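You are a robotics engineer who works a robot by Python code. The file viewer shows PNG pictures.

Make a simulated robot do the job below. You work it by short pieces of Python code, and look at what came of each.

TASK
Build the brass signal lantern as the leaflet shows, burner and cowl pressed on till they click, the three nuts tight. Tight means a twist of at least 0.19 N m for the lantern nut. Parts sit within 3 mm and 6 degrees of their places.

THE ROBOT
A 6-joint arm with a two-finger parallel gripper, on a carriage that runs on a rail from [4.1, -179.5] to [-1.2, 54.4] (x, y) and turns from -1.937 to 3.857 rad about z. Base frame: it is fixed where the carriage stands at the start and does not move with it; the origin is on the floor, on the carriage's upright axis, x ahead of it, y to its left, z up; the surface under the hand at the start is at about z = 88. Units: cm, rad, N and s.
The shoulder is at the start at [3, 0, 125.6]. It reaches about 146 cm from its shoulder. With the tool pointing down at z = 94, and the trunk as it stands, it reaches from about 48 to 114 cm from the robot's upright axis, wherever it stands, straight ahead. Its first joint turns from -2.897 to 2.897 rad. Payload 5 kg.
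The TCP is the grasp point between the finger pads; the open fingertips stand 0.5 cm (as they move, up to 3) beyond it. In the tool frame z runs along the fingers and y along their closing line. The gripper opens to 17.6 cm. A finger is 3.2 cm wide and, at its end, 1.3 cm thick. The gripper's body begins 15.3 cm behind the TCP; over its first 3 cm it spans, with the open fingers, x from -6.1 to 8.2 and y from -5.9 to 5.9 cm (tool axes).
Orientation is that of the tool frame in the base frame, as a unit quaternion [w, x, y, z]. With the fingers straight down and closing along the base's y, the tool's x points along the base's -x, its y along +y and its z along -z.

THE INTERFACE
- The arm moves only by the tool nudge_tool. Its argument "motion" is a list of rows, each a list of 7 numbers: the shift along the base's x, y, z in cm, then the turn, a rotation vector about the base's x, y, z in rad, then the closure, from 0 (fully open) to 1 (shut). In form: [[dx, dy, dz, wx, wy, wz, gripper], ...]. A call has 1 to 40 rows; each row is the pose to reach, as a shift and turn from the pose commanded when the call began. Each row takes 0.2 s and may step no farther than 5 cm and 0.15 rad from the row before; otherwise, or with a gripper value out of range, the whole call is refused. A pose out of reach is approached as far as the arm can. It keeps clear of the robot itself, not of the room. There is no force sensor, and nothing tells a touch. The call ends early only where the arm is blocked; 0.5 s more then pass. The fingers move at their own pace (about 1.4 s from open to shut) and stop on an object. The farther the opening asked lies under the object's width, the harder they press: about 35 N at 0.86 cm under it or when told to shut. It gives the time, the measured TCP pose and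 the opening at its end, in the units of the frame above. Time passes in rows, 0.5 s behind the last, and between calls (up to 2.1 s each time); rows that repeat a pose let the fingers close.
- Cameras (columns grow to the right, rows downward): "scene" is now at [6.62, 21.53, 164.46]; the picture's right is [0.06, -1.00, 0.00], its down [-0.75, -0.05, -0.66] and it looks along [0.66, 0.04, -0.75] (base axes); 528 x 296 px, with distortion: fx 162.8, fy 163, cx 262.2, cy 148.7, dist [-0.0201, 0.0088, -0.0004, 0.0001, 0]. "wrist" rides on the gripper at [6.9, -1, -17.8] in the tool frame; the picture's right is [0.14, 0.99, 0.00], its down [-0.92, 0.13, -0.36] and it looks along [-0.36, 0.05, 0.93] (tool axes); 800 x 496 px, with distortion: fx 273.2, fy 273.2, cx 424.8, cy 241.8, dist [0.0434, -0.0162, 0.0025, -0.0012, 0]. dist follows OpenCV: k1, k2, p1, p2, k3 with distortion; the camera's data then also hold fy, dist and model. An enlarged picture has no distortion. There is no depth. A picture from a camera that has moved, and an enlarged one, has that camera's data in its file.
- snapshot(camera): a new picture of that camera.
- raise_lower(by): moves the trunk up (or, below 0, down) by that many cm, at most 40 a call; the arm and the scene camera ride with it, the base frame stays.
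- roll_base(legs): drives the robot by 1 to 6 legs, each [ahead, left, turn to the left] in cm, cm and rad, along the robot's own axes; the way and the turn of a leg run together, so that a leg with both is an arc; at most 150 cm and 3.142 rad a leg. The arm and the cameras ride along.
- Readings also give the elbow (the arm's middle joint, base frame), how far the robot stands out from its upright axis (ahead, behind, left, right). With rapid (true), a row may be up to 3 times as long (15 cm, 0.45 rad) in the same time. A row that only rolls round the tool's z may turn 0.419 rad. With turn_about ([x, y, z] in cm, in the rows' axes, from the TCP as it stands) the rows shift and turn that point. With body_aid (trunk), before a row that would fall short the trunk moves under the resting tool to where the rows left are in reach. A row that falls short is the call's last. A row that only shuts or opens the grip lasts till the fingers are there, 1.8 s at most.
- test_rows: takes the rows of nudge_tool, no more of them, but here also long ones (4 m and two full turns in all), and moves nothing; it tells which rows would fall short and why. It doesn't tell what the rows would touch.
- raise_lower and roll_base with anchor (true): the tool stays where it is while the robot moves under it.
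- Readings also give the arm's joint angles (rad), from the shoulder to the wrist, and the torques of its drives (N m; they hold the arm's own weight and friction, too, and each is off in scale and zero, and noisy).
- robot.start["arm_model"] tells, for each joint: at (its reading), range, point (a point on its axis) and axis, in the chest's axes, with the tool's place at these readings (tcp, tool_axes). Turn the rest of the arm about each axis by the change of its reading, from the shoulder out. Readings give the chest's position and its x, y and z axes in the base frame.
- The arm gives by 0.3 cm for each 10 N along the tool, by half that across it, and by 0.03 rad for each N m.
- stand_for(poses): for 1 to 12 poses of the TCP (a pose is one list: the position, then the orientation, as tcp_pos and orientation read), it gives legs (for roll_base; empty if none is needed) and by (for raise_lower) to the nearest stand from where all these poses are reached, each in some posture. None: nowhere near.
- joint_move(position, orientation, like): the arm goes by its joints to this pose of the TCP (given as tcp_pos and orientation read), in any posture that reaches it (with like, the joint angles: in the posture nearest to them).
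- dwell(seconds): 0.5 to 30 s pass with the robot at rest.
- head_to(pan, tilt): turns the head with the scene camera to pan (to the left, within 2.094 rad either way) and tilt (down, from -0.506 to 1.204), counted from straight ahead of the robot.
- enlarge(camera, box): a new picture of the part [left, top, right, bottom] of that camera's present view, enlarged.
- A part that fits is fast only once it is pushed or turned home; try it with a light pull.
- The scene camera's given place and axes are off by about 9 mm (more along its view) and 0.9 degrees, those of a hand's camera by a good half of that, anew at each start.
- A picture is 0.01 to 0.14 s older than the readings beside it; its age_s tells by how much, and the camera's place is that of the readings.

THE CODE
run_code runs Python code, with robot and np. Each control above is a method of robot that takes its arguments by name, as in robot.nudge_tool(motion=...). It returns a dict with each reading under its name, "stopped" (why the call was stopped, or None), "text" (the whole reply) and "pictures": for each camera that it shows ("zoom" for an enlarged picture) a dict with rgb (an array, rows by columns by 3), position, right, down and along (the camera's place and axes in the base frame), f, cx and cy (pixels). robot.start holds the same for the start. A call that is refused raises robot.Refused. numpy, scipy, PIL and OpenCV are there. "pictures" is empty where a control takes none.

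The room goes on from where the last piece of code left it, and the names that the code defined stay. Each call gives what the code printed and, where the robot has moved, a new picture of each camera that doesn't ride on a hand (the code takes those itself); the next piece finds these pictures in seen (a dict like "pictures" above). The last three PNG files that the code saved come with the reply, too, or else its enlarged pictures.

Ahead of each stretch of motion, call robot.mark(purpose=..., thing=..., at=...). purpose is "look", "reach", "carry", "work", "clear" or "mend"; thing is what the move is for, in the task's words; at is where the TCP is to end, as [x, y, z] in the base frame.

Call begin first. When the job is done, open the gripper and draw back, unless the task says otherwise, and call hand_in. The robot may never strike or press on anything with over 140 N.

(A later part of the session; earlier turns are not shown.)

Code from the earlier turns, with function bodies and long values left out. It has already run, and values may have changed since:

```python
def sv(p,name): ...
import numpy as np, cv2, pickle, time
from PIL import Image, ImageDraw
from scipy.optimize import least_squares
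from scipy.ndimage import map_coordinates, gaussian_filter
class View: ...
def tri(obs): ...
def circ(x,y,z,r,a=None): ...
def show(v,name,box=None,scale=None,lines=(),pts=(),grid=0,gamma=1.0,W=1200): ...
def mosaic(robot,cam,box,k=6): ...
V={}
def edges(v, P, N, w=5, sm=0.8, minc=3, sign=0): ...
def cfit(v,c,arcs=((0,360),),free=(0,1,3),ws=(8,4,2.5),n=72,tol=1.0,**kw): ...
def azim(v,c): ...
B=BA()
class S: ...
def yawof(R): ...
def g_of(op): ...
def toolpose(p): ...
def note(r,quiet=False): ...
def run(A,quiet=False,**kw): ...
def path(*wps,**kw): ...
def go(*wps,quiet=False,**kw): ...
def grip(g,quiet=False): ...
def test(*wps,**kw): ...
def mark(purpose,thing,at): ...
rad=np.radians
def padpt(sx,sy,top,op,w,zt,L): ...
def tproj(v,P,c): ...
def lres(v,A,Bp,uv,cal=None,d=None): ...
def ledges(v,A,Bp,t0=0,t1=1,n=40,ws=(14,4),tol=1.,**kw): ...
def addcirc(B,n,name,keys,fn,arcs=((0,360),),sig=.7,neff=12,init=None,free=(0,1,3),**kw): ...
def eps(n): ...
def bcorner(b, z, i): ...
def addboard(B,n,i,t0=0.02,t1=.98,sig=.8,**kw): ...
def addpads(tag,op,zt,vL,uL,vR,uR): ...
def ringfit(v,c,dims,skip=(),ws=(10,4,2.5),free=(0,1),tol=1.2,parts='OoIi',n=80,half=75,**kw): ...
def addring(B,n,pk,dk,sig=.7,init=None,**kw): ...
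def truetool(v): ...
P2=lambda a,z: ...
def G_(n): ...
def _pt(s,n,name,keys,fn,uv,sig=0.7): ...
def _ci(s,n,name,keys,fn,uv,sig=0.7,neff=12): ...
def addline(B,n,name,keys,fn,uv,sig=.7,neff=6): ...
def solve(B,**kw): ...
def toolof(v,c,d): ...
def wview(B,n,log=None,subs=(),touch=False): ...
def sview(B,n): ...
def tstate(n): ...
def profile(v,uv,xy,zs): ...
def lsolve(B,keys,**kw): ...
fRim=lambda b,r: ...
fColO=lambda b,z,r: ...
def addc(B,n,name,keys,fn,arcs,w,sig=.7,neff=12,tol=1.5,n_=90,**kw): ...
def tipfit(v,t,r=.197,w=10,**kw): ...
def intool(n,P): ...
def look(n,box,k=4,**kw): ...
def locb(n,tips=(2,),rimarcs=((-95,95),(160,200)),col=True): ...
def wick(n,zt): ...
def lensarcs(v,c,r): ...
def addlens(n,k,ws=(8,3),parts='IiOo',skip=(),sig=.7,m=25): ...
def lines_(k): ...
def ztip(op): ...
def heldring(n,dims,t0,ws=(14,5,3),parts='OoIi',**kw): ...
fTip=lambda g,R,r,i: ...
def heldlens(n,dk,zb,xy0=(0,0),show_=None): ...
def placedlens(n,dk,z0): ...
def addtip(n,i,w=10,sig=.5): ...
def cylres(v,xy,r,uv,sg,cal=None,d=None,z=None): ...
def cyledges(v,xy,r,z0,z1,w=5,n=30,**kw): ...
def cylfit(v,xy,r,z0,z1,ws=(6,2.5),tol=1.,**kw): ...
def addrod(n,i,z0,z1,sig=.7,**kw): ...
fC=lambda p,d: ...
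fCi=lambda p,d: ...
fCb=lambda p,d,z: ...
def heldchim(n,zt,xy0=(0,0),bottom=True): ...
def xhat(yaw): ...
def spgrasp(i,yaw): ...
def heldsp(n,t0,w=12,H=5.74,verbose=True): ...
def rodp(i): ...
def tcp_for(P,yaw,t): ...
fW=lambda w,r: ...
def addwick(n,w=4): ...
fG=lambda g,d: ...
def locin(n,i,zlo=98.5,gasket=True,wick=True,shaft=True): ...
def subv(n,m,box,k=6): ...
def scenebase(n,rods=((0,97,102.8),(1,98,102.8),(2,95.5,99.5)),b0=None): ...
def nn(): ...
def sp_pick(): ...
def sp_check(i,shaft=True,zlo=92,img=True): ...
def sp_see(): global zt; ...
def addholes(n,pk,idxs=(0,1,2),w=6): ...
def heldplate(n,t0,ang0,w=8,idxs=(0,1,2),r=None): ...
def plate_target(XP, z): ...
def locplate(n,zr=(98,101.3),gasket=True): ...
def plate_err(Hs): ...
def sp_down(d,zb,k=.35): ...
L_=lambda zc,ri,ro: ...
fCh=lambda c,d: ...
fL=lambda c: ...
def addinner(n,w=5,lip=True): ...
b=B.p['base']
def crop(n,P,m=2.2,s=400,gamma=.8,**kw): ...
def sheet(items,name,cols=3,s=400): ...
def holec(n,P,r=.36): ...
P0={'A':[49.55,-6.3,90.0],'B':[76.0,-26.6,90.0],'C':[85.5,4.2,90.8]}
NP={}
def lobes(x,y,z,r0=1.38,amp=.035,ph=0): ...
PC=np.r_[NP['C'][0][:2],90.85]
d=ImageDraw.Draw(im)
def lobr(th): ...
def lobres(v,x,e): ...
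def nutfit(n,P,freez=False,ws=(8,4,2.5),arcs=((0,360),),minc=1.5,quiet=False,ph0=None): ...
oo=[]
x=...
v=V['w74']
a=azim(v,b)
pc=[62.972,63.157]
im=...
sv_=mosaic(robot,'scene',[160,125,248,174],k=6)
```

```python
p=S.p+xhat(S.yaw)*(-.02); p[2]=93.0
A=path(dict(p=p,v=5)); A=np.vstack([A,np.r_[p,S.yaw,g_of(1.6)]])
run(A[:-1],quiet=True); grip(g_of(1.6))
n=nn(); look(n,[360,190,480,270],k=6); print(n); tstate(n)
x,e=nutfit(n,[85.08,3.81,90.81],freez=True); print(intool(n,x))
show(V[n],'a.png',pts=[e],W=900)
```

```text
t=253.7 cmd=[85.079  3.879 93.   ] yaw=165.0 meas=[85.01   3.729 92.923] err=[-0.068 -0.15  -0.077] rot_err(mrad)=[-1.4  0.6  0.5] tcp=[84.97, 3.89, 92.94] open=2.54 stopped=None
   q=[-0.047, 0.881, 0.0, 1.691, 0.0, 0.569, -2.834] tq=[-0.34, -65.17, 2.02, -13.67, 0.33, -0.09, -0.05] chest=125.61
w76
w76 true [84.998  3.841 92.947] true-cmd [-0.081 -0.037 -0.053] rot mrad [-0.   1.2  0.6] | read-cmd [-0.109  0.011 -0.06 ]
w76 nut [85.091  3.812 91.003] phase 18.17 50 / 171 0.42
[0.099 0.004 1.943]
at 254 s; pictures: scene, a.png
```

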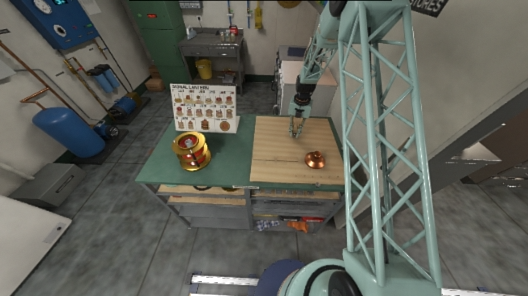

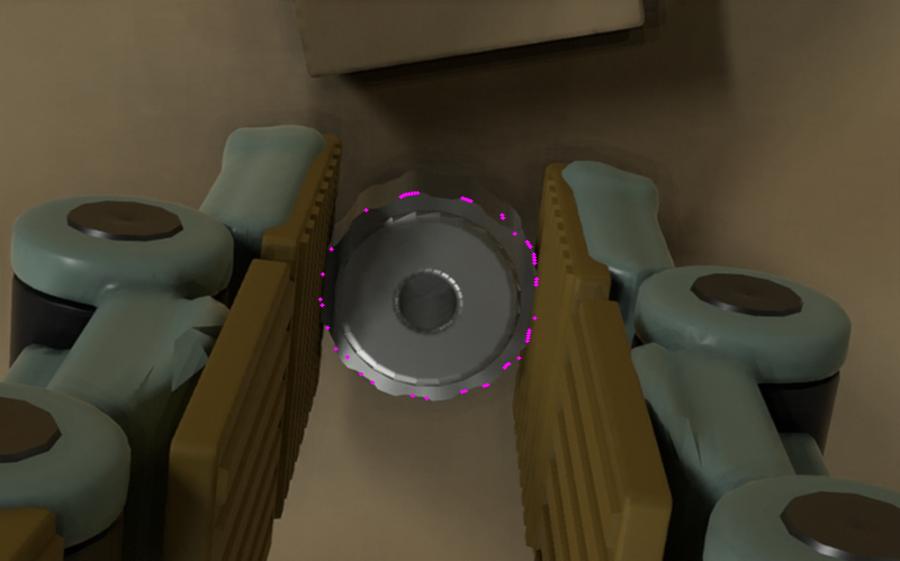

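```python
def nutsearch(n,P,rng=.2,arcs=((0,360),),dzs=(0,)):
    v=V[n]; im=gaussian_filter(v.img.astype(np.float32),(1,1,0)); L=np.log(im+8)
    gx=np.gradient(L,axis=1); gy=np.gradient(L,axis=0); o=v.pose()[0]; best=None
    a=np.concatenate([np.radians(np.arange(a0,a1,2.5)) for a0,a1 in arcs]); px=v.f/np.linalg.norm(o-P[:3]); R_=int(rng*px)
    dd=np.stack(np.meshgrid(np.arange(-R_,R_+1),np.arange(-R_,R_+1)),-1).reshape(-1,2); H,W=L.shape[:2]
    for dz in dzs:
        Q=np.asarray(P[:3],float); Q=Q+(Q-o)/(Q[2]-o[2])*dz
        for ph in np.radians(np.arange(0,30,2.)):
            f=lambda a:v.proj(np.c_[Q[0]+lobr(a-ph)*np.cos(a),Q[1]+lobr(a-ph)*np.sin(a),Q[2]+0*a]); u=f(a); t=f(a+.005)-f(a-.005); t/=np.linalg.norm(t,axis=1,keepdims=True)
            U=np.round(u[None]+dd[:,None]).astype(int); X=np.clip(U[...,0],0,W-1); Y=np.clip(U[...,1],0,H-1)
            g=np.linalg.norm(gx[Y,X]*t[None,:,1,None]-gy[Y,X]*t[None,:,0,None],axis=2); s=np.minimum(g,.06).mean(1); i=s.argmax()
            if best is None or s[i]>best[0]: best=(s[i],np.r_[v.atz(v.proj(Q)+dd[i],Q[2]),ph])
    return best[1]
def nutf(n,P,rng=.25,arcs=((0,360),),dzs=(0,),freez=True,quiet=False):
    x=nutsearch(n,np.asarray(P,float),rng,arcs,dzs)
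    return nutfit(n,x[:3],freez=freez,ws=(2.5,2,1.5),arcs=arcs,minc=.6,ph0=x[3],quiet=quiet)
x,e=nutf(n,[85.08,3.81,90.81],dzs=(-.1,0,.1)); print(intool(n,x))
x,e=nutf(n,[85.08,3.81,90.81],freez=False); print(intool(n,x))
show(V[n],'a.png',pts=[e],W=1000,box=[220,110,560,400],gamma=.6)
```

```text
w76 nut [84.986  3.857 90.817] phase 29.01 198 / 225 0.25
[-0.013 -0.013  2.13 ]
w76 nut [84.983  3.858 90.81 ] phase 29.01 198 / 240 0.25
[-0.016 -0.013  2.137]
at 254 s; pictures: a.png
```

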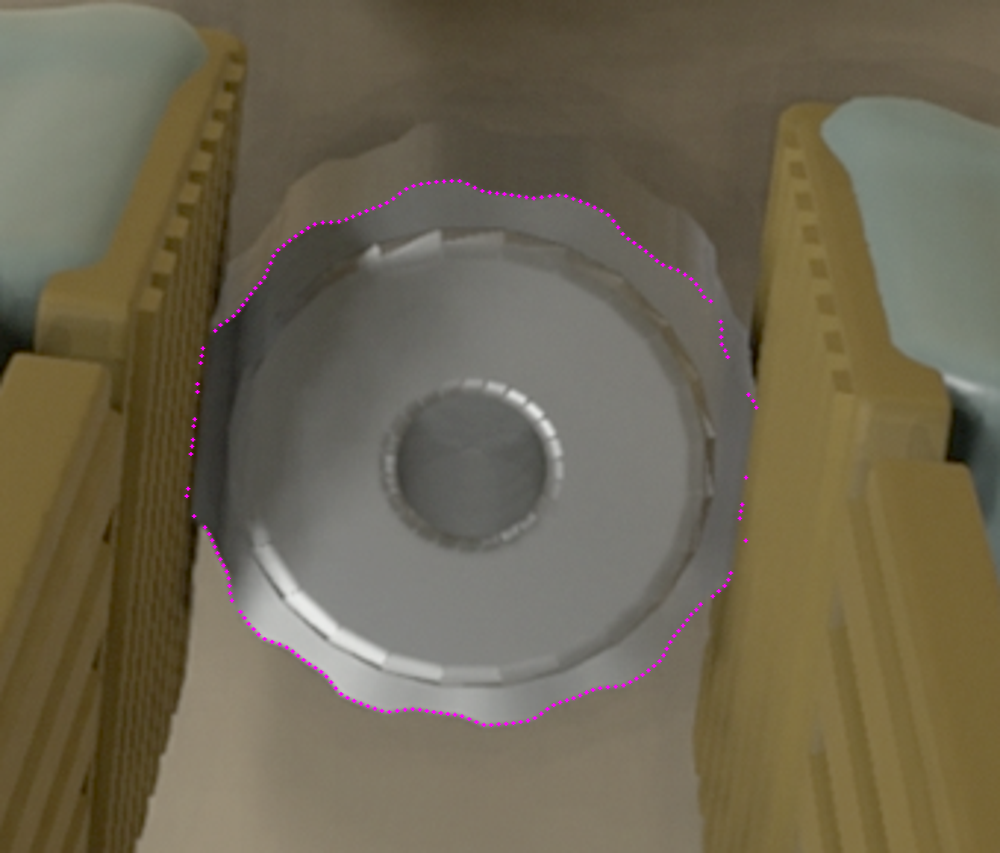

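```python
TN=intool(n,nutf(n,[85.08,3.81,90.81],quiet=True)[0]); HN=2.16
r0=rodp(0); yaw1=rad(208)
tg=tcp_for(r0+[0,0,.5+HN],yaw1,TN); print(tg)
wp=[dict(p=S.p+[0,0,5],v=14,b=4),dict(p=[tg[0]+2.5,tg[1]-12,111],yaw=yaw1-.06,b=8),dict(p=tg+[0,0,2.5],yaw=yaw1,b=2),dict(p=tg,v=7)]
test(*wp)
mark('carry','lantern nut',tg-[0,0,1.0])
go(*wp); sv(S.w,'w.png')
```

```text
[ 69.43   59.625 108.017]
21 rows: every row is in reach
t=258.4 cmd=[ 69.43   59.625 108.017] yaw=208.0 meas=[ 69.349  59.667 107.962] err=[-0.08   0.042 -0.056] rot_err(mrad)=[-1.7  0.8  3.9] tcp=[69.34, 59.71, 107.88] open=2.54 stopped=None
   q=[-0.733, 0.805, 0.0, 1.447, 0.0, 0.892, -2.901] tq=[-0.13, -66.13, 1.7, -18.05, 0.32, 0.06, -0.08] chest=125.61
at 258 s; pictures: scene, w.png
```

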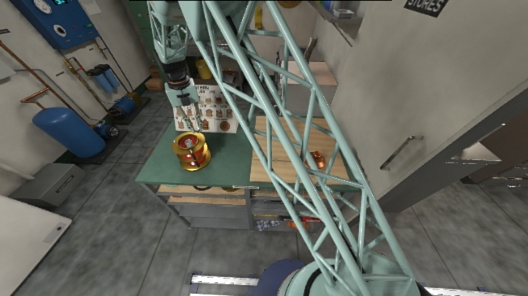

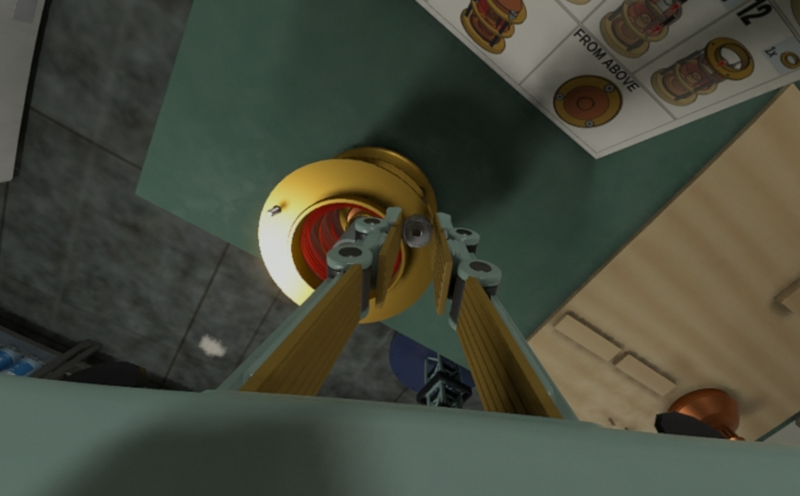

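```python
n=nn(); look(n,[245,135,465,335],k=4); print(n); subv(n,n+'n',[360,190,480,270],k=6); subv(n,n+'L',[530,0,800,160],k=3)
B.par('TP',[62.972,63.157,102.0]); B.par('rTP',[8.48]); B.par('colT',[103.22,5.03])
fTP=lambda p,r:[p[0],p[1],p[2],r[0]]; fCI=lambda p,c:[p[0],p[1],c[0],c[1]]
addtip(n,1,14)
lsolve(B,['d:'+n]); tstate(n)
v=V[n]; a=azim(v,b); print(a)
show(v,'a.png',lines=[circ(*B.p['TP'],8.48),circ(*B.p['TP'][:2],103.22,5.03),circ(b[0],b[1],*B.p['rim'])],pts=[np.array([rodp(i) for i in range(3)])],gamma=.8)
show(V[n+'L'],'b.png')
```

```text
w77
  w77 tip1: shift [-0.016 -0.003] r 0.1939 40 0.18 ok
w77 true [ 69.373  59.686 107.937] true-cmd [-0.056  0.06  -0.081] rot mrad [-0.9  1.1  3.7] | read-cmd [-0.09   0.085 -0.137]
1.2666267255861248
at 258 s; pictures: a.png, b.png
```

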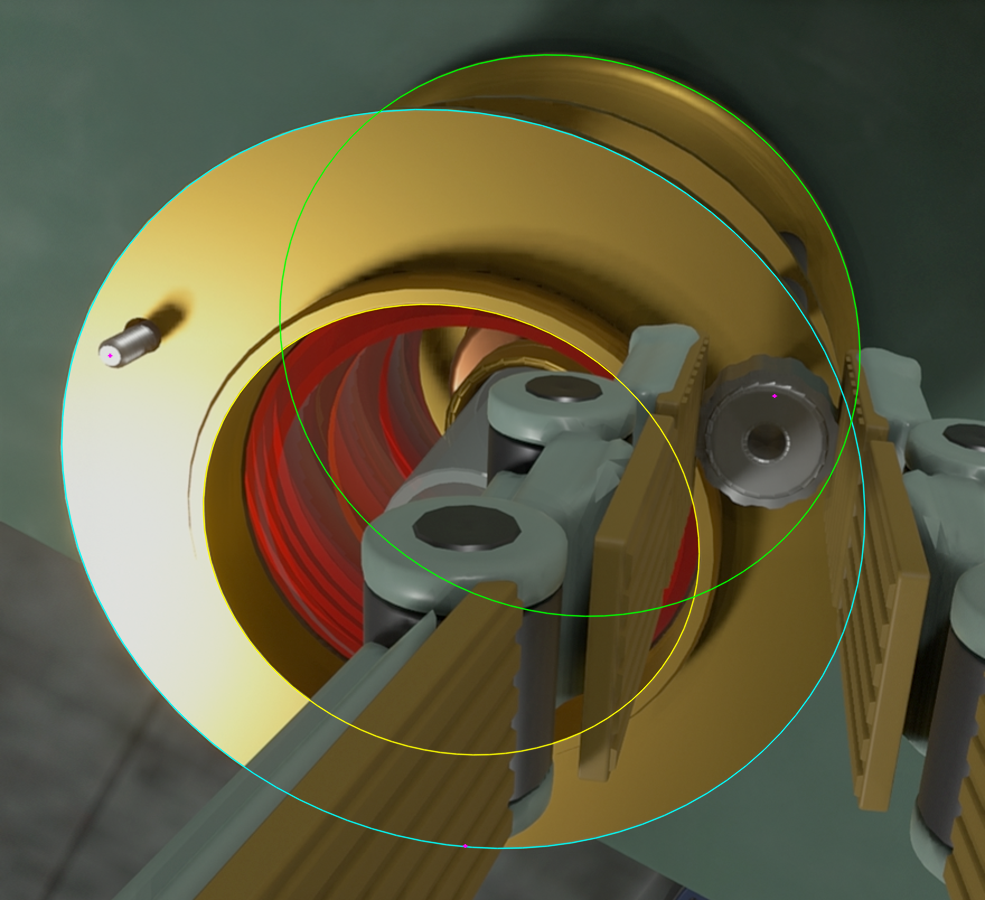

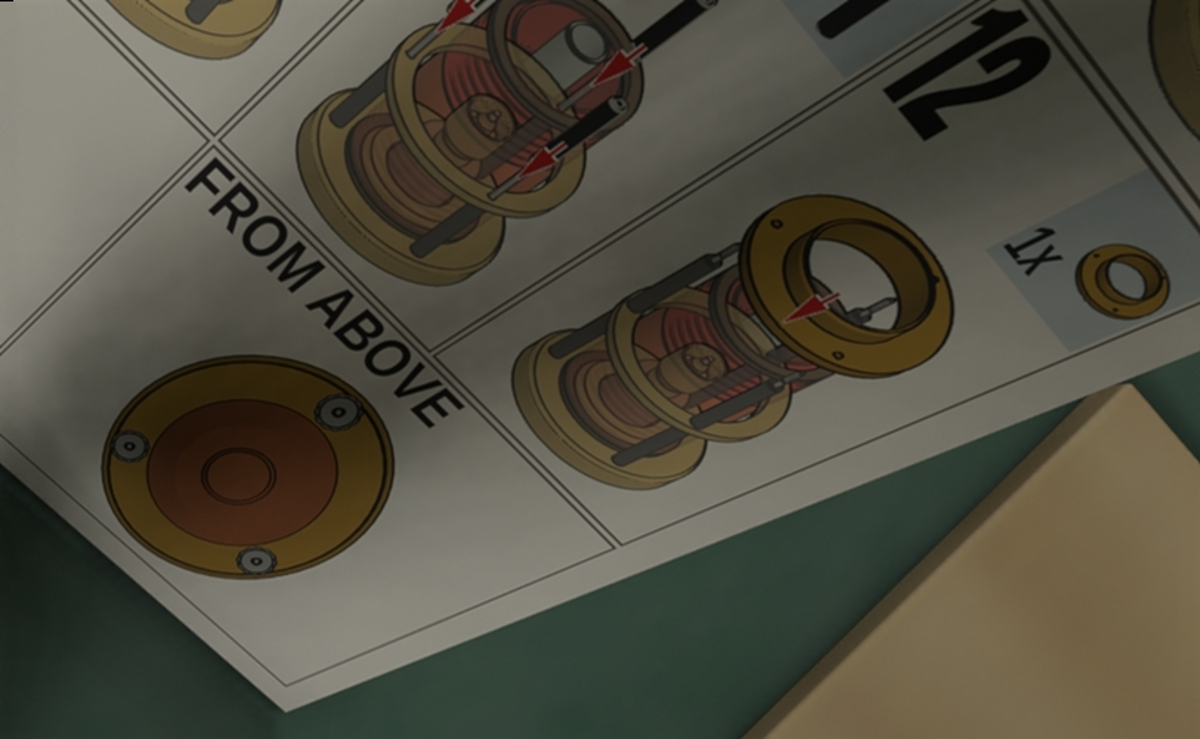

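```python
def addplate(n,w=4,rim=True):
    v=V[n];p=B.p['TP'];a=azim(v,p);d=np.linalg.norm(v.pose()[0][:2]-p[:2]);h=np.degrees(np.arccos(min(1,8.5/d)))+(8 if d>8.3 else 0)
    addc(B,n,'TPo',['TP','rTP'],fTP,[(a+h,a+360-h)],w,sig=.7,neff=14,tol=1.3,n_=200,minc=2)
    addc(B,n,'TPc',['TP','colT'],fCI,[(0,360)],w,sig=.7,neff=12,tol=1.2,n_=160,minc=2)
    if rim and d>11: addc(B,n,'rim',['base','rim'],fRim,[(a-35,a+35)],6,sig=1,neff=5,col=(-1,1,0),minc=1.,n_=200)
for m_ in('w74','w77'): addplate(m_)
lsolve(B,['d:w74','d:w77','TP','rTP','colT']); B.pr('TP','rTP','colT'); B.rep(2,'w74|');B.rep(2,'w77|'); tstate('w74');p,R=tstate(n)
def heldnut(n,t0,m=None,rng=.15,dzs=(-.1,0,.1)):
    m=m or n+'n'; p,R=truetool(V[m]); x,e=nutf(m,p+R@t0,rng=rng,dzs=dzs); t=R.T@(x[:3]-p); yw=yawof(R)
    print('   nut in tool',t,'phase in tool',round(np.degrees(x[3]-yw)%30,2)); return x,t,e
x,TN1,e=heldnut(n,TN); bot=p+R@(TN1+[0,0,HN]); print('nut bottom - rod tip',bot-rodp(0))
show(V[n],'a.png',pts=eps(n),gamma=.8)
```

```text
w74 TPo: 175/186 shift [-0.006 -0.003  0.001]
  w74 TPc: 159/160 shift [-0.011 -0.008 -0.001]
  w77 TPo: 105/114 shift [-0.004  0.007 -0.002]
  w77 TPc: 112/117 shift [ 0.013 -0.    -0.004]
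  w77 rim: 38/38 shift [-0.06  -0.02   0.064]
TP [ 62.967  63.156 102.004] +- [0.006 0.005 0.021]
rTP [8.482] +- [0.008]
colT [103.195   5.035] +- [0.018 0.005]
w74 true [ 63.013  63.091 104.882] true-cmd [ 0.059 -0.008  0.057] rot mrad [ 1.6  2.1 -3.5] | read-cmd [ 0.065 -0.039  0.065]
w77 true [ 69.377  59.684 107.947] true-cmd [-0.052  0.059 -0.07 ] rot mrad [-1.5  1.5  3.5] | read-cmd [-0.09   0.085 -0.137]
w77n nut [ 69.355  59.685 105.817] phase 12.06 190 / 240 0.24
   nut in tool [-0.015 -0.012  2.13 ] phase in tool 13.87
nut bottom - rod tip [-0.059  0.052  0.433]
at 258 s; pictures: a.png
```

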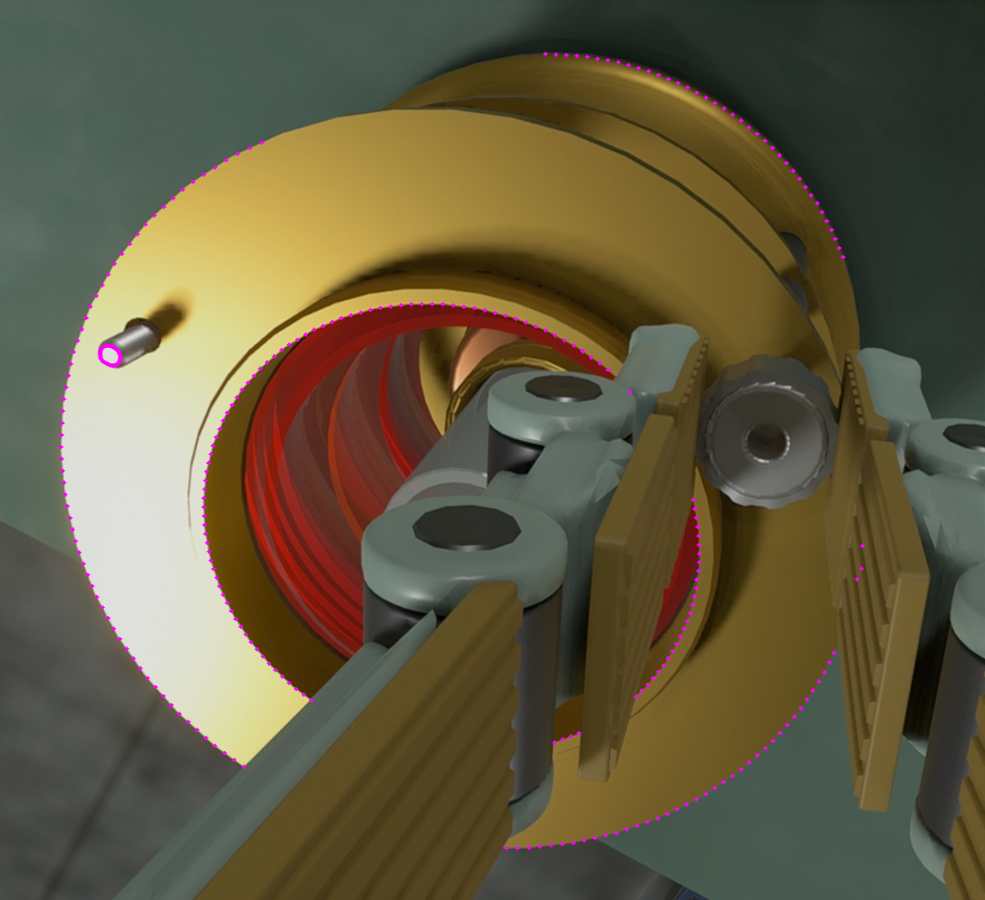

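```python
def nutstate(i,t0,box=None,touch=True,tips=(0,1,2),k=4):
    n=nn(); 
    if box is None:
        v0=View('wrist',S.w); u=v0.proj(circ(*B.p['TP'],8.6)); box=[u[:,0].min()-12,u[:,1].min()-22,u[:,0].max()+12,min(395,u[:,1].max()+12)]
    look(n,box,k=k,touch=touch); subv(n,n+'n',[360,190,480,270],k=6)
    addplate(n,10,rim=False); lsolve(B,['d:'+n])
    for j in tips:
        if j!=i: addtip(n,j,8)
    addplate(n,3,rim=False); lsolve(B,['d:'+n]); B.rep(3,n+'|'); p,R=tstate(n)
    x,t,e=heldnut(n,t0); print('   nut top - rod',x[:2]-rodp(i)[:2],'gap to plate',round(x[2]-HN-B.p['TP'][2],3)); return n,x,t
d=bot-rodp(0)
go(dict(p=S.p-np.r_[d[:2]*.6,.25],v=2,b=.1),dict(p=S.p-np.r_[d[:2]*.6,d[2]+.5],v=1.5))
n,x,TN1=nutstate(0,TN1,tips=(1,)); show(V[n],'a.png',pts=eps(n),gamma=.8)
```

```text
t=259.6 cmd=[ 69.465  59.594 107.084] yaw=208.0 meas=[ 69.52   59.598 107.026] err=[ 0.055  0.004 -0.058] rot_err(mrad)=[-0.7  0.6  3.5] tcp=[69.52, 59.59, 106.97] open=2.54 stopped=None
   q=[-0.731, 0.813, 0.0, 1.449, 0.0, 0.881, -2.902] tq=[0.12, -66.87, 1.89, -17.47, 0.28, -0.13, 0.06] chest=125.61
  w78 TPo: 104/115 shift [ 0.106 -0.044 -0.052]
  w78 TPc: 102/126 shift [ 0.105 -0.054 -0.034]
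  w78 tip1: shift [-0.001 -0.001] r 0.1947 40 0.23 ok
  w78 TPo: 109/112 shift [ 0.001  0.003 -0.   ]
  w78 TPc: 109/116 shift [ 0.002 -0.004 -0.   ]
w78 true [ 69.495  59.648 107.13 ] true-cmd [0.031 0.054 0.046] rot mrad [-1.5  2.3  3.1] | read-cmd [ 0.055 -0.004 -0.114]
w78n nut [ 69.487  59.659 105.048] phase 12.42 184 / 240 0.22
   nut in tool [ 0.004 -0.014  2.082] phase in tool 14.24
   nut top - rod [0.077 0.029] gap to plate 0.885
at 260 s; pictures: scene, a.png
```

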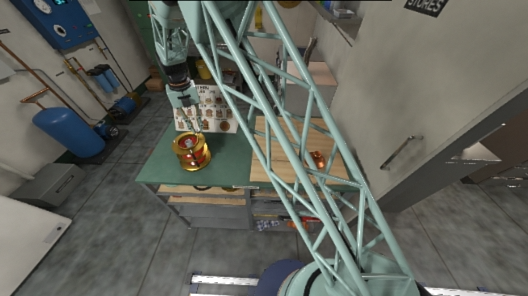

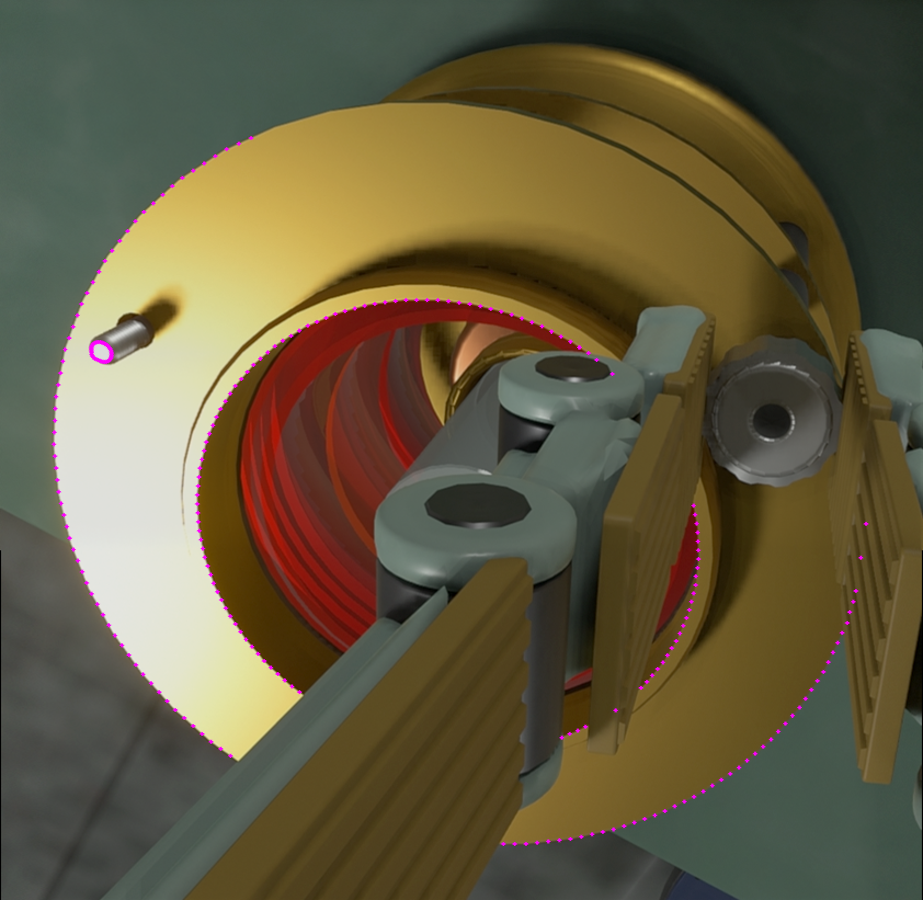

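```python
mark('work','lantern nut',S.p-[0,0,.8])
go(dict(p=S.p-np.r_[.04,.02,.35],v=1.5))
n,x,TN1=nutstate(0,TN1,tips=(1,)); show(V[n+'n'],'a.png',gamma=.7,W=900)
```

```text
t=260.4 cmd=[ 69.425  59.574 106.734] yaw=208.0 meas=[ 69.463  59.611 106.794] err=[0.038 0.037 0.06 ] rot_err(mrad)=[-0.6  0.3  5.1] tcp=[69.35, 59.67, 106.74] open=2.54 stopped=None
   q=[-0.733, 0.815, 0.0, 1.454, -0.002, 0.874, -2.901] tq=[0.16, -65.89, 2.28, -16.69, 0.39, 0.01, -0.12] chest=125.61
  w79 TPo: 104/114 shift [-0.02  -0.012 -0.001]
  w79 TPc: 104/123 shift [-0.017 -0.019 -0.   ]
  w79 tip1: shift [-0.005  0.   ] r 0.1943 40 0.23 ok
  w79 TPo: 107/113 shift [0.    0.001 0.   ]
  w79 TPc: 111/116 shift [ 0.001 -0.002 -0.001]
w79 true [ 69.404  59.659 106.767] true-cmd [-0.021  0.085  0.033] rot mrad [-1.8  1.   3.6] | read-cmd [-0.075  0.096  0.006]
w79n nut [ 69.397  59.669 104.696] phase 12.83 186 / 240 0.28
   nut in tool [ 0.002 -0.015  2.071] phase in tool 14.62
   nut top - rod [-0.014  0.04 ] gap to plate 0.533
at 260 s; pictures: scene, a.png
```

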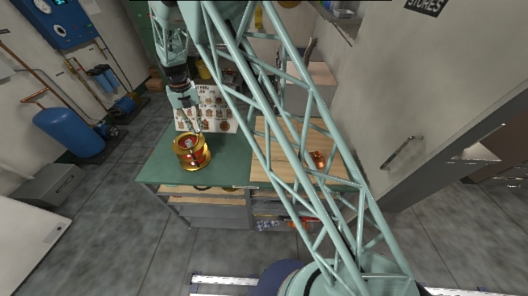

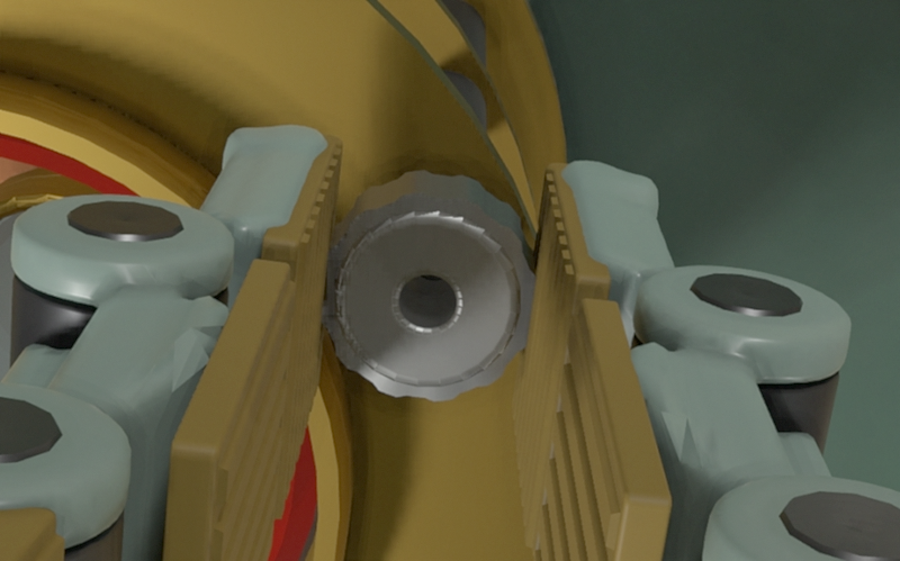

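```python
go(dict(p=S.p-np.r_[-.005,.015,.35],v=1.5))
n,x,TN1=nutstate(0,TN1,tips=(1,)); show(V[n+'n'],'a.png',gamma=.7,W=900)
m='s'+n[1:]; V[m]=mosaic(robot,'scene',[160,125,248,174],k=6); sview(B,m); show(V[m],'b.png',box=[200,20,520,240],W=1000)
```

```text
t=261.3 cmd=[ 69.43   59.559 106.384] yaw=208.0 meas=[ 69.454  59.683 106.673] err=[0.024 0.123 0.289] rot_err(mrad)=[-0.8  1.7 -2.9] tcp=[69.44, 59.65, 106.53] open=2.49 stopped=None
   q=[-0.731, 0.817, 0.0, 1.452, 0.0, 0.873, -2.896] tq=[-0.38, -62.06, 1.87, -15.16, 0.18, -0.46, -0.11] chest=125.62
  w80 TPo: 102/113 shift [ 0.033  0.041 -0.018]
  w80 TPc: 102/126 shift [ 0.037  0.034 -0.011]
  w80 tip1: shift [-0.007  0.001] r 0.1945 40 0.21 ok
  w80 TPo: 107/113 shift [-0.001  0.001  0.   ]
  w80 TPc: 104/114 shift [ 0.001 -0.002 -0.001]
w80 true [ 69.434  59.631 106.633] true-cmd [0.004 0.072 0.248] rot mrad [-1.6  1.9 -3.8] | read-cmd [0.01  0.091 0.146]
w80n nut [ 69.402  59.625 104.492] phase 15.85 188 / 240 0.23
   nut in tool [-0.026 -0.011  2.141] phase in tool 18.07
   nut top - rod [-0.009 -0.005] gap to plate 0.328
at 261 s; pictures: scene, a.png, b.png
```

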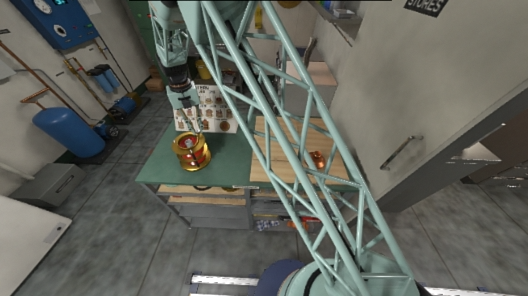

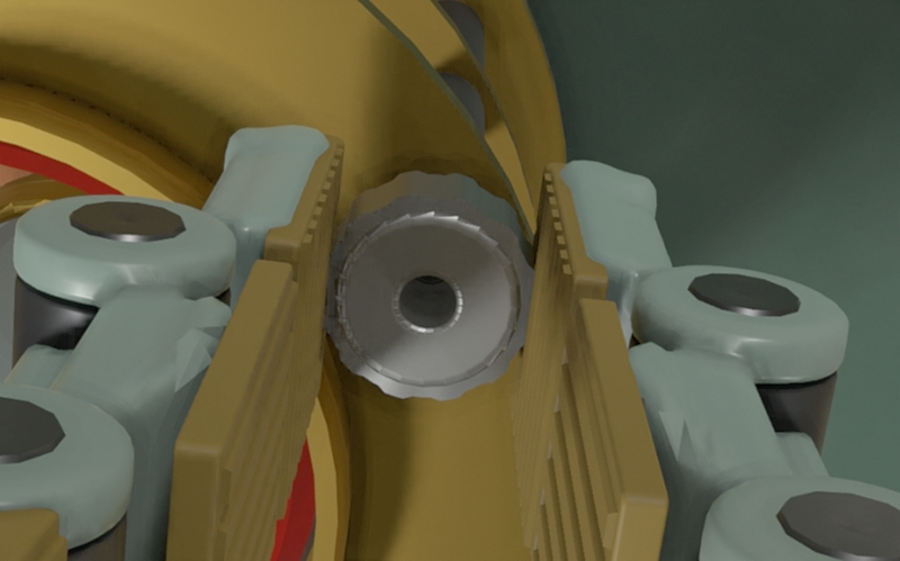

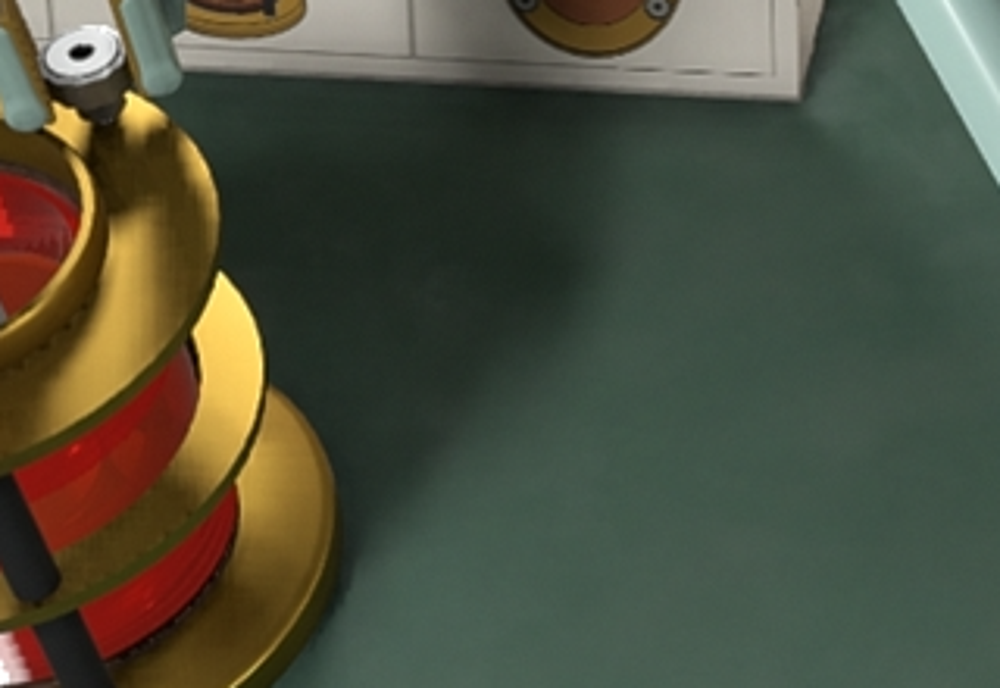

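```python
def roll(yaw,step=.33,g=None,quiet=False):
    dlt=yaw-S.yaw; n_=max(1,int(np.ceil(abs(dlt)/step)))
    if n_>=3:
        w=np.r_[.5,np.ones(n_-1),.5]
    else: w=np.ones(n_)
    s=np.cumsum(w)/w.sum()
    return run(np.array([np.r_[S.p,S.yaw+dlt*t,S.g if g is None else g] for t in s]),quiet)
print(robot.test_rows(motion=[[0,0,0,0,0,-.4*k,S.g] for k in range(1,15)]+[[0,0,0,0,0,-rad(332),S.g]])['text'])
roll(rad(30)); sv(S.w,'w.png')
n,x,TN1=nutstate(0,TN1); show(V[n],'a.png',pts=eps(n),gamma=.8)
```

```text
every row is in reach
t=263.9 cmd=[ 69.43   59.559 106.384] yaw=30.0 meas=[ 69.321  59.545 106.592] err=[-0.109 -0.014  0.208] rot_err(mrad)=[ 1.6 -0.9  0.5] tcp=[69.42, 59.6, 106.59] open=2.45 stopped=None
   q=[-0.731, 0.815, 0.0, 1.457, 0.002, 0.866, 0.206] tq=[2.07, -62.91, 2.22, -14.11, -0.23, 0.76, -0.21] chest=125.61
  w81 TPo: 158/187 shift [ 0.033 -0.015  0.011]
  w81 TPc: 134/149 shift [ 0.035 -0.009  0.008]
  w81 tip1: shift [0.014 0.019] r 0.1947 34 0.19 ok
  w81 tip2: shift [-0.016  0.024] r 0.1998 40 0.04 ok
  w81 TPo: 166/176 shift [ 0.    -0.002 -0.001]
  w81 TPc: 137/144 shift [0.001 0.002 0.001]
w81 true [ 69.36   59.611 106.54 ] true-cmd [-0.07   0.052  0.156] rot mrad [ 3.  -1.1  2.9] | read-cmd [-0.01   0.041  0.206]
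w81n nut [ 69.396  59.623 104.444] phase 21.03 185 / 199 0.16
   nut in tool [-0.032 -0.011  2.096] phase in tool 20.86
   nut top - rod [-0.015 -0.007] gap to plate 0.281
at 264 s; pictures: scene, w.png, a.png
```

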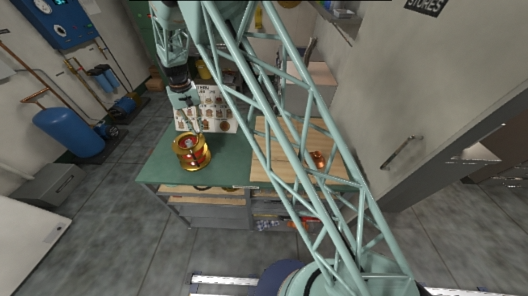

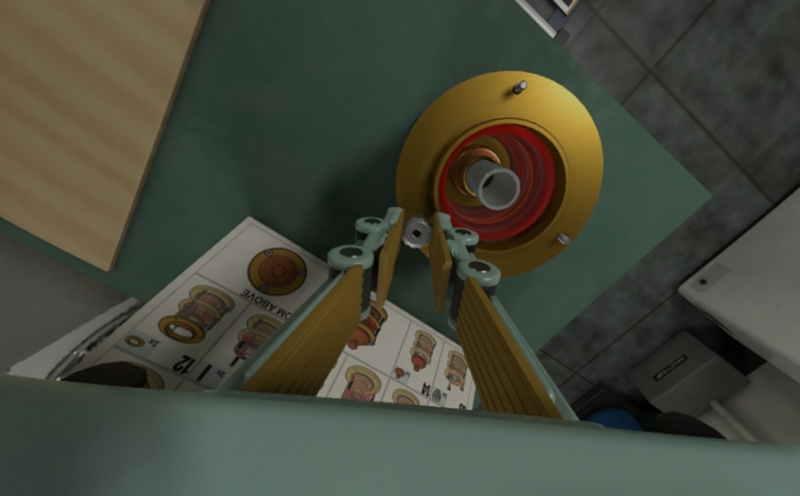

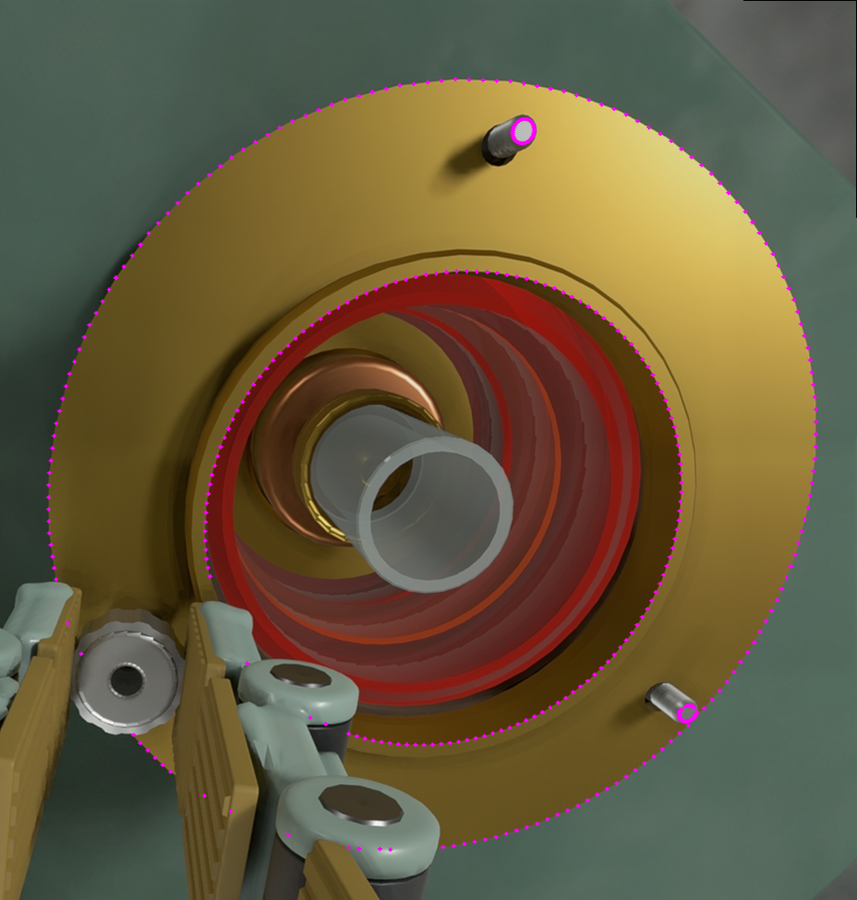

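```python
roll(rad(-124)); sv(S.w,'w.png')
n,x,TN1=nutstate(0,TN1); show(V[n+'n'],'a.png',gamma=.7,W=900)
```

```text
t=266.3 cmd=[ 69.43   59.559 106.384] yaw=-124.0 meas=[ 69.447  59.658 106.62 ] err=[0.017 0.099 0.235] rot_err(mrad)=[ 4.1 -1.5 -1.5] tcp=[69.45, 59.62, 106.55] open=2.37 stopped=None
   q=[-0.731, 0.817, 0.0, 1.459, 0.003, 0.864, 2.896] tq=[2.27, -63.0, 1.86, -15.05, -0.24, 1.21, -0.04] chest=125.61
  w82 TPo: 114/135 shift [ 0.007 -0.007  0.015]
  w82 TPc: 113/144 shift [-0.    -0.008  0.005]
  w82 tip1: shift [-0.01  0.  ] r 0.1968 40 0.17 ok
  w82 tip2: shift [-0.018 -0.002] r 0.1985 40 0.06 ok
  w82 TPo: 118/120 shift [0.002 0.001 0.001]
  w82 TPc: 114/121 shift [-0.001 -0.    -0.002]
w82 true [ 69.443  59.632 106.527] true-cmd [0.013 0.073 0.142] rot mrad [ 4.1 -1.  -1.4] | read-cmd [0.02  0.061 0.166]
w82n nut [ 69.408  59.61  104.378] phase 17.29 191 / 239 0.25
   nut in tool [-0.047 -0.014  2.148] phase in tool 21.37
   nut top - rod [-0.003 -0.02 ] gap to plate 0.215
at 266 s; pictures: scene, w.png, a.png
```

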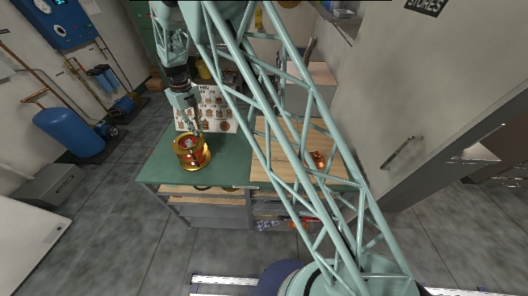

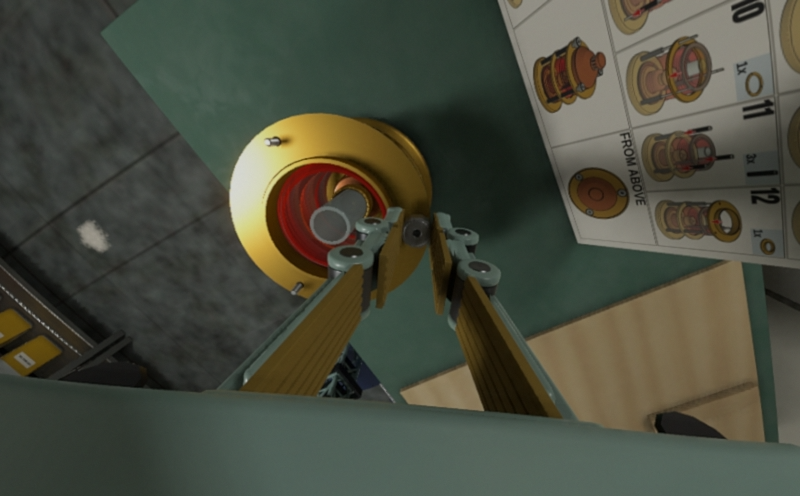

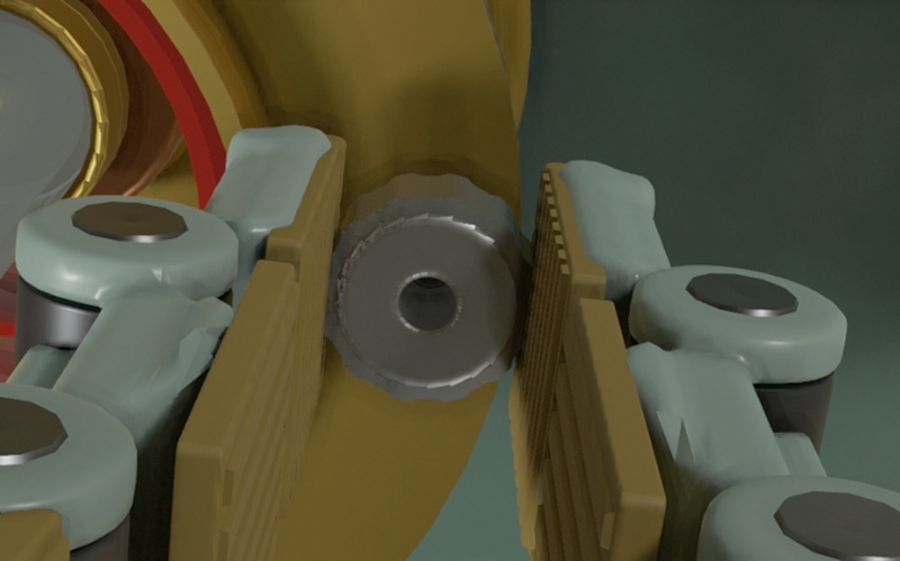

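```python
GO=g_of(3.9); GC=g_of(1.6)
def rollrows(y0,y1,g,step=.41,p=None):
    dlt=y1-y0; n_=max(1,int(np.ceil(abs(dlt)/step))); w=np.r_[.5,np.ones(n_-1),.5] if n_>=3 else np.ones(n_); s=np.cumsum(w)/w.sum()
    return np.array([np.r_[S.p if p is None else p,y0+dlt*t,g] for t in s])
run(np.vstack([np.r_[S.p,S.yaw,GO],rollrows(S.yaw,rad(208),GO)]))
n,x,TN1=nutstate(0,TN1+[0,0,-.15],touch=False); show(V[n+'n'],'a.png',gamma=.7,W=900)
```

```text
t=271.3 cmd=[ 69.43   59.559 106.384] yaw=208.0 meas=[ 69.411  59.488 106.396] err=[-0.019 -0.071  0.011] rot_err(mrad)=[ 0.7 -0.2  9.9] tcp=[69.21, 59.56, 106.34] open=3.91 stopped=None
   q=[-0.731, 0.817, 0.0, 1.459, 0.002, 0.864, -2.909] tq=[-0.68, -66.48, 1.5, -17.26, 0.37, -0.05, 0.04] chest=125.61
  w83 TPo: 114/117 shift [-0.076  0.019 -0.018]
  w83 TPc: 118/131 shift [-0.071  0.012 -0.011]
  w83 tip1: shift [0.004 0.001] r 0.1943 40 0.21 ok
  w83 tip2: shift [-0.023  0.012] r 0.1994 40 0.06 ok
  w83 TPo: 114/114 shift [-0.001  0.002 -0.001]
  w83 TPc: 124/126 shift [ 0.001 -0.002 -0.001]
w83 true [ 69.417  59.535 106.416] true-cmd [-0.013 -0.024  0.031] rot mrad [ 1.6 -0.1  9.7] | read-cmd [-0.22   0.001 -0.044]
w83n nut [ 69.416  59.629 104.418] phase 16.92 234 / 240 0.17
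   nut in tool [ 0.042 -0.08   1.998] phase in tool 18.37
   nut top - rod [ 0.005 -0.001] gap to plate 0.254
at 271 s; pictures: scene, a.png
```

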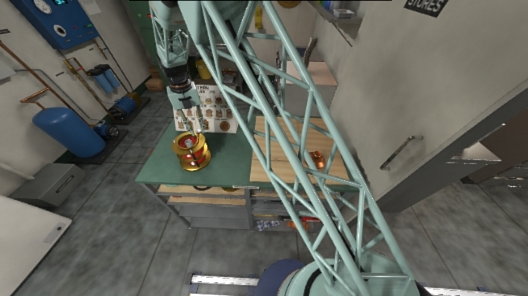

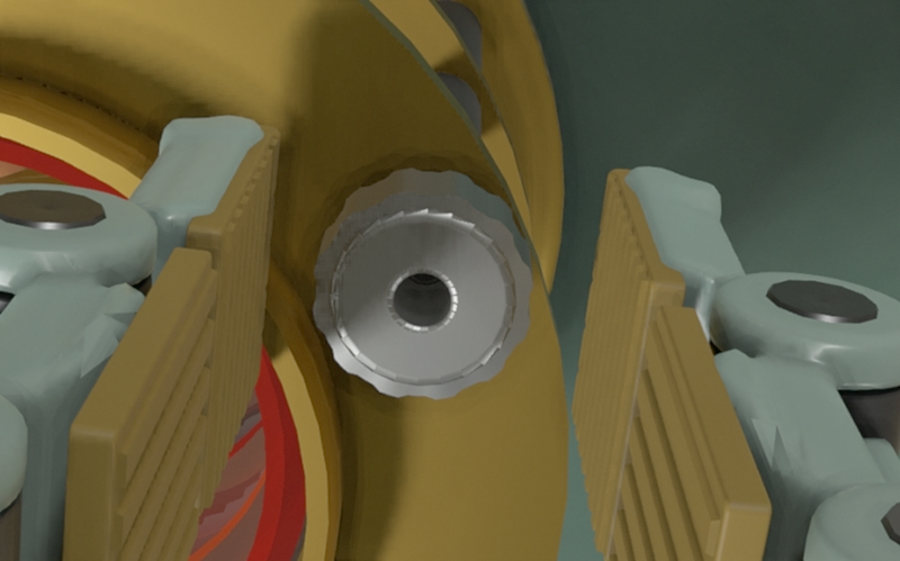

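```python
def nutz(n,x,i):
    o=V[n+'n'].pose()[0]; d=x[:3]-o; r=rodp(i); t=((r[:2]-o[:2])@d[:2])/(d[:2]@d[:2]); P=o+t*d; print('   gap by axis',round(P[2]-HN-B.p['TP'][2],3),'side',P[:2]-r[:2]); return P[2]
nutz(n,x,0)
p=S.p+[-.01,.05,-.02]
run(np.vstack([np.r_[p,S.yaw,GO],np.r_[p,S.yaw,GC],rollrows(S.yaw,rad(-124),GC,step=.33,p=p)]))
n,x,TN1=nutstate(0,TN1+[-.05,.05,.1]); nutz(n,x,0); show(V[n+'n'],'a.png',gamma=.7,W=900)
```

```text
gap by axis 0.243 side [ 0.002 -0.003]
t=276.3 cmd=[ 69.42   59.609 106.364] yaw=-124.0 meas=[ 69.324  59.59  106.428] err=[-0.096 -0.019  0.063] rot_err(mrad)=[-0.1  2.3  2.4] tcp=[69.45, 59.49, 106.37] open=2.6 stopped=None
   q=[-0.731, 0.819, 0.0, 1.457, 0.002, 0.866, 2.892] tq=[-0.53, -67.1, 1.53, -17.18, 0.57, 0.25, -0.05] chest=125.61
  w84 TPo: 119/137 shift [-0.027 -0.041  0.025]
  w84 TPc: 112/144 shift [-0.032 -0.046  0.014]
  w84 tip1: shift [-0.005 -0.018] r 0.1965 40 0.19 ok
  w84 tip2: shift [-0.017 -0.019] r 0.1987 40 0.08 ok
  w84 TPo: 120/125 shift [0.002 0.    0.001]
  w84 TPc: 112/122 shift [-0.001 -0.001 -0.001]
   w84|TPo 120 3.32 
w84 true [ 69.404  59.58  106.333] true-cmd [-0.016 -0.029 -0.032] rot mrad [ 0.3 -0.   1.6] | read-cmd [ 0.03  -0.119  0.006]
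w84n nut [ 69.408  59.611 104.327] phase 15.67 194 / 240 0.23
   nut in tool [ 0.027 -0.013  2.006] phase in tool 19.58
   nut top - rod [-0.002 -0.019] gap to plate 0.163
   gap by axis 0.212 side [ 0.007 -0.004]
at 276 s; pictures: scene, a.png
```

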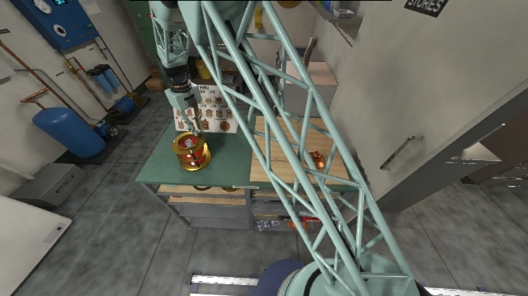

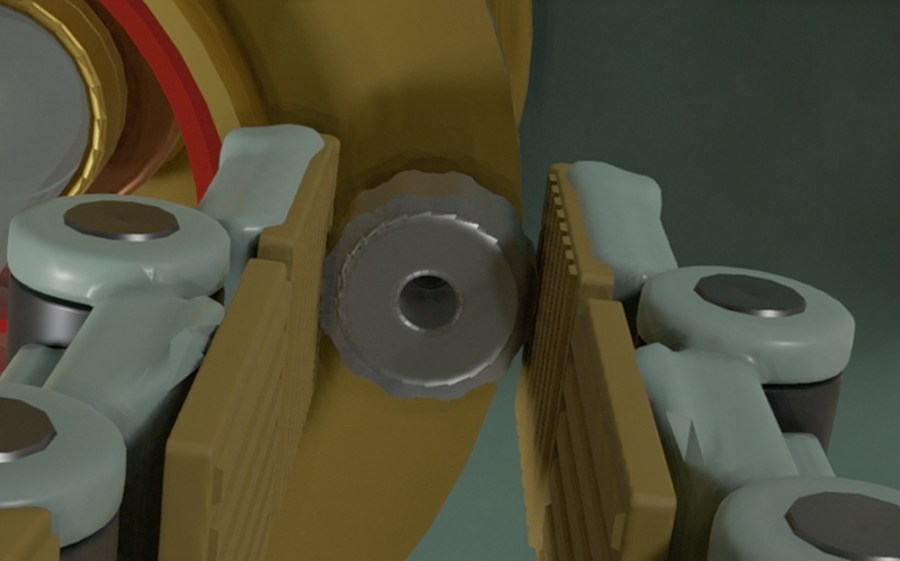

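```python
def stroke(yhi,ylo,p=None,step=.33):
    p=S.p if p is None else np.asarray(p,float)
    A=np.vstack([np.r_[S.p,S.yaw,GO],rollrows(S.yaw,yhi,GO)]+([np.r_[p,yhi,GO]] if np.abs(p-S.p).max()>1e-6 else [])+[np.r_[p,yhi,GC],rollrows(yhi,ylo,GC,step=step,p=p)])
    return run(A)
stroke(rad(210),rad(-126))
n,x,TN1=nutstate(0,TN1+[0,0,.05]); nutz(n,x,0); show(V[n+'n'],'a.png',gamma=.7,W=900)
```

```text
t=286.4 cmd=[ 69.42   59.609 106.364] yaw=-126.0 meas=[ 69.431  59.619 106.326] err=[ 0.011  0.01  -0.039] rot_err(mrad)=[-3.3 -1.5  3.5] tcp=[69.47, 59.52, 106.37] open=2.38 stopped=None
   q=[-0.733, 0.82, 0.0, 1.456, -0.002, 0.869, 2.93] tq=[-0.36, -69.14, 1.62, -18.78, 0.1, -0.14, -0.12] chest=125.61
  w85 TPo: 114/131 shift [ 0.02  -0.055  0.007]
  w85 TPc: 113/137 shift [ 0.012 -0.055  0.001]
  w85 tip1: shift [-0.004 -0.013] r 0.196 40 0.2 ok
  w85 tip2: shift [-0.006 -0.022] r 0.1986 40 0.07 ok
  w85 TPo: 115/120 shift [0.003 0.    0.001]
  w85 TPc: 113/123 shift [-0.001 -0.001 -0.001]
w85 true [ 69.424  59.621 106.331] true-cmd [ 0.004  0.012 -0.034] rot mrad [-2.8 -1.5  2.8] | read-cmd [ 0.05  -0.089  0.006]
w85n nut [ 69.411  59.613 104.219] phase 2.73 193 / 240 0.25
   nut in tool [-0.012 -0.012  2.112] phase in tool 8.57
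   nut top - rod [ 0.    -0.017] gap to plate 0.055
   gap by axis 0.096 side [ 0.008 -0.005]
at 286 s; pictures: scene, a.png
```

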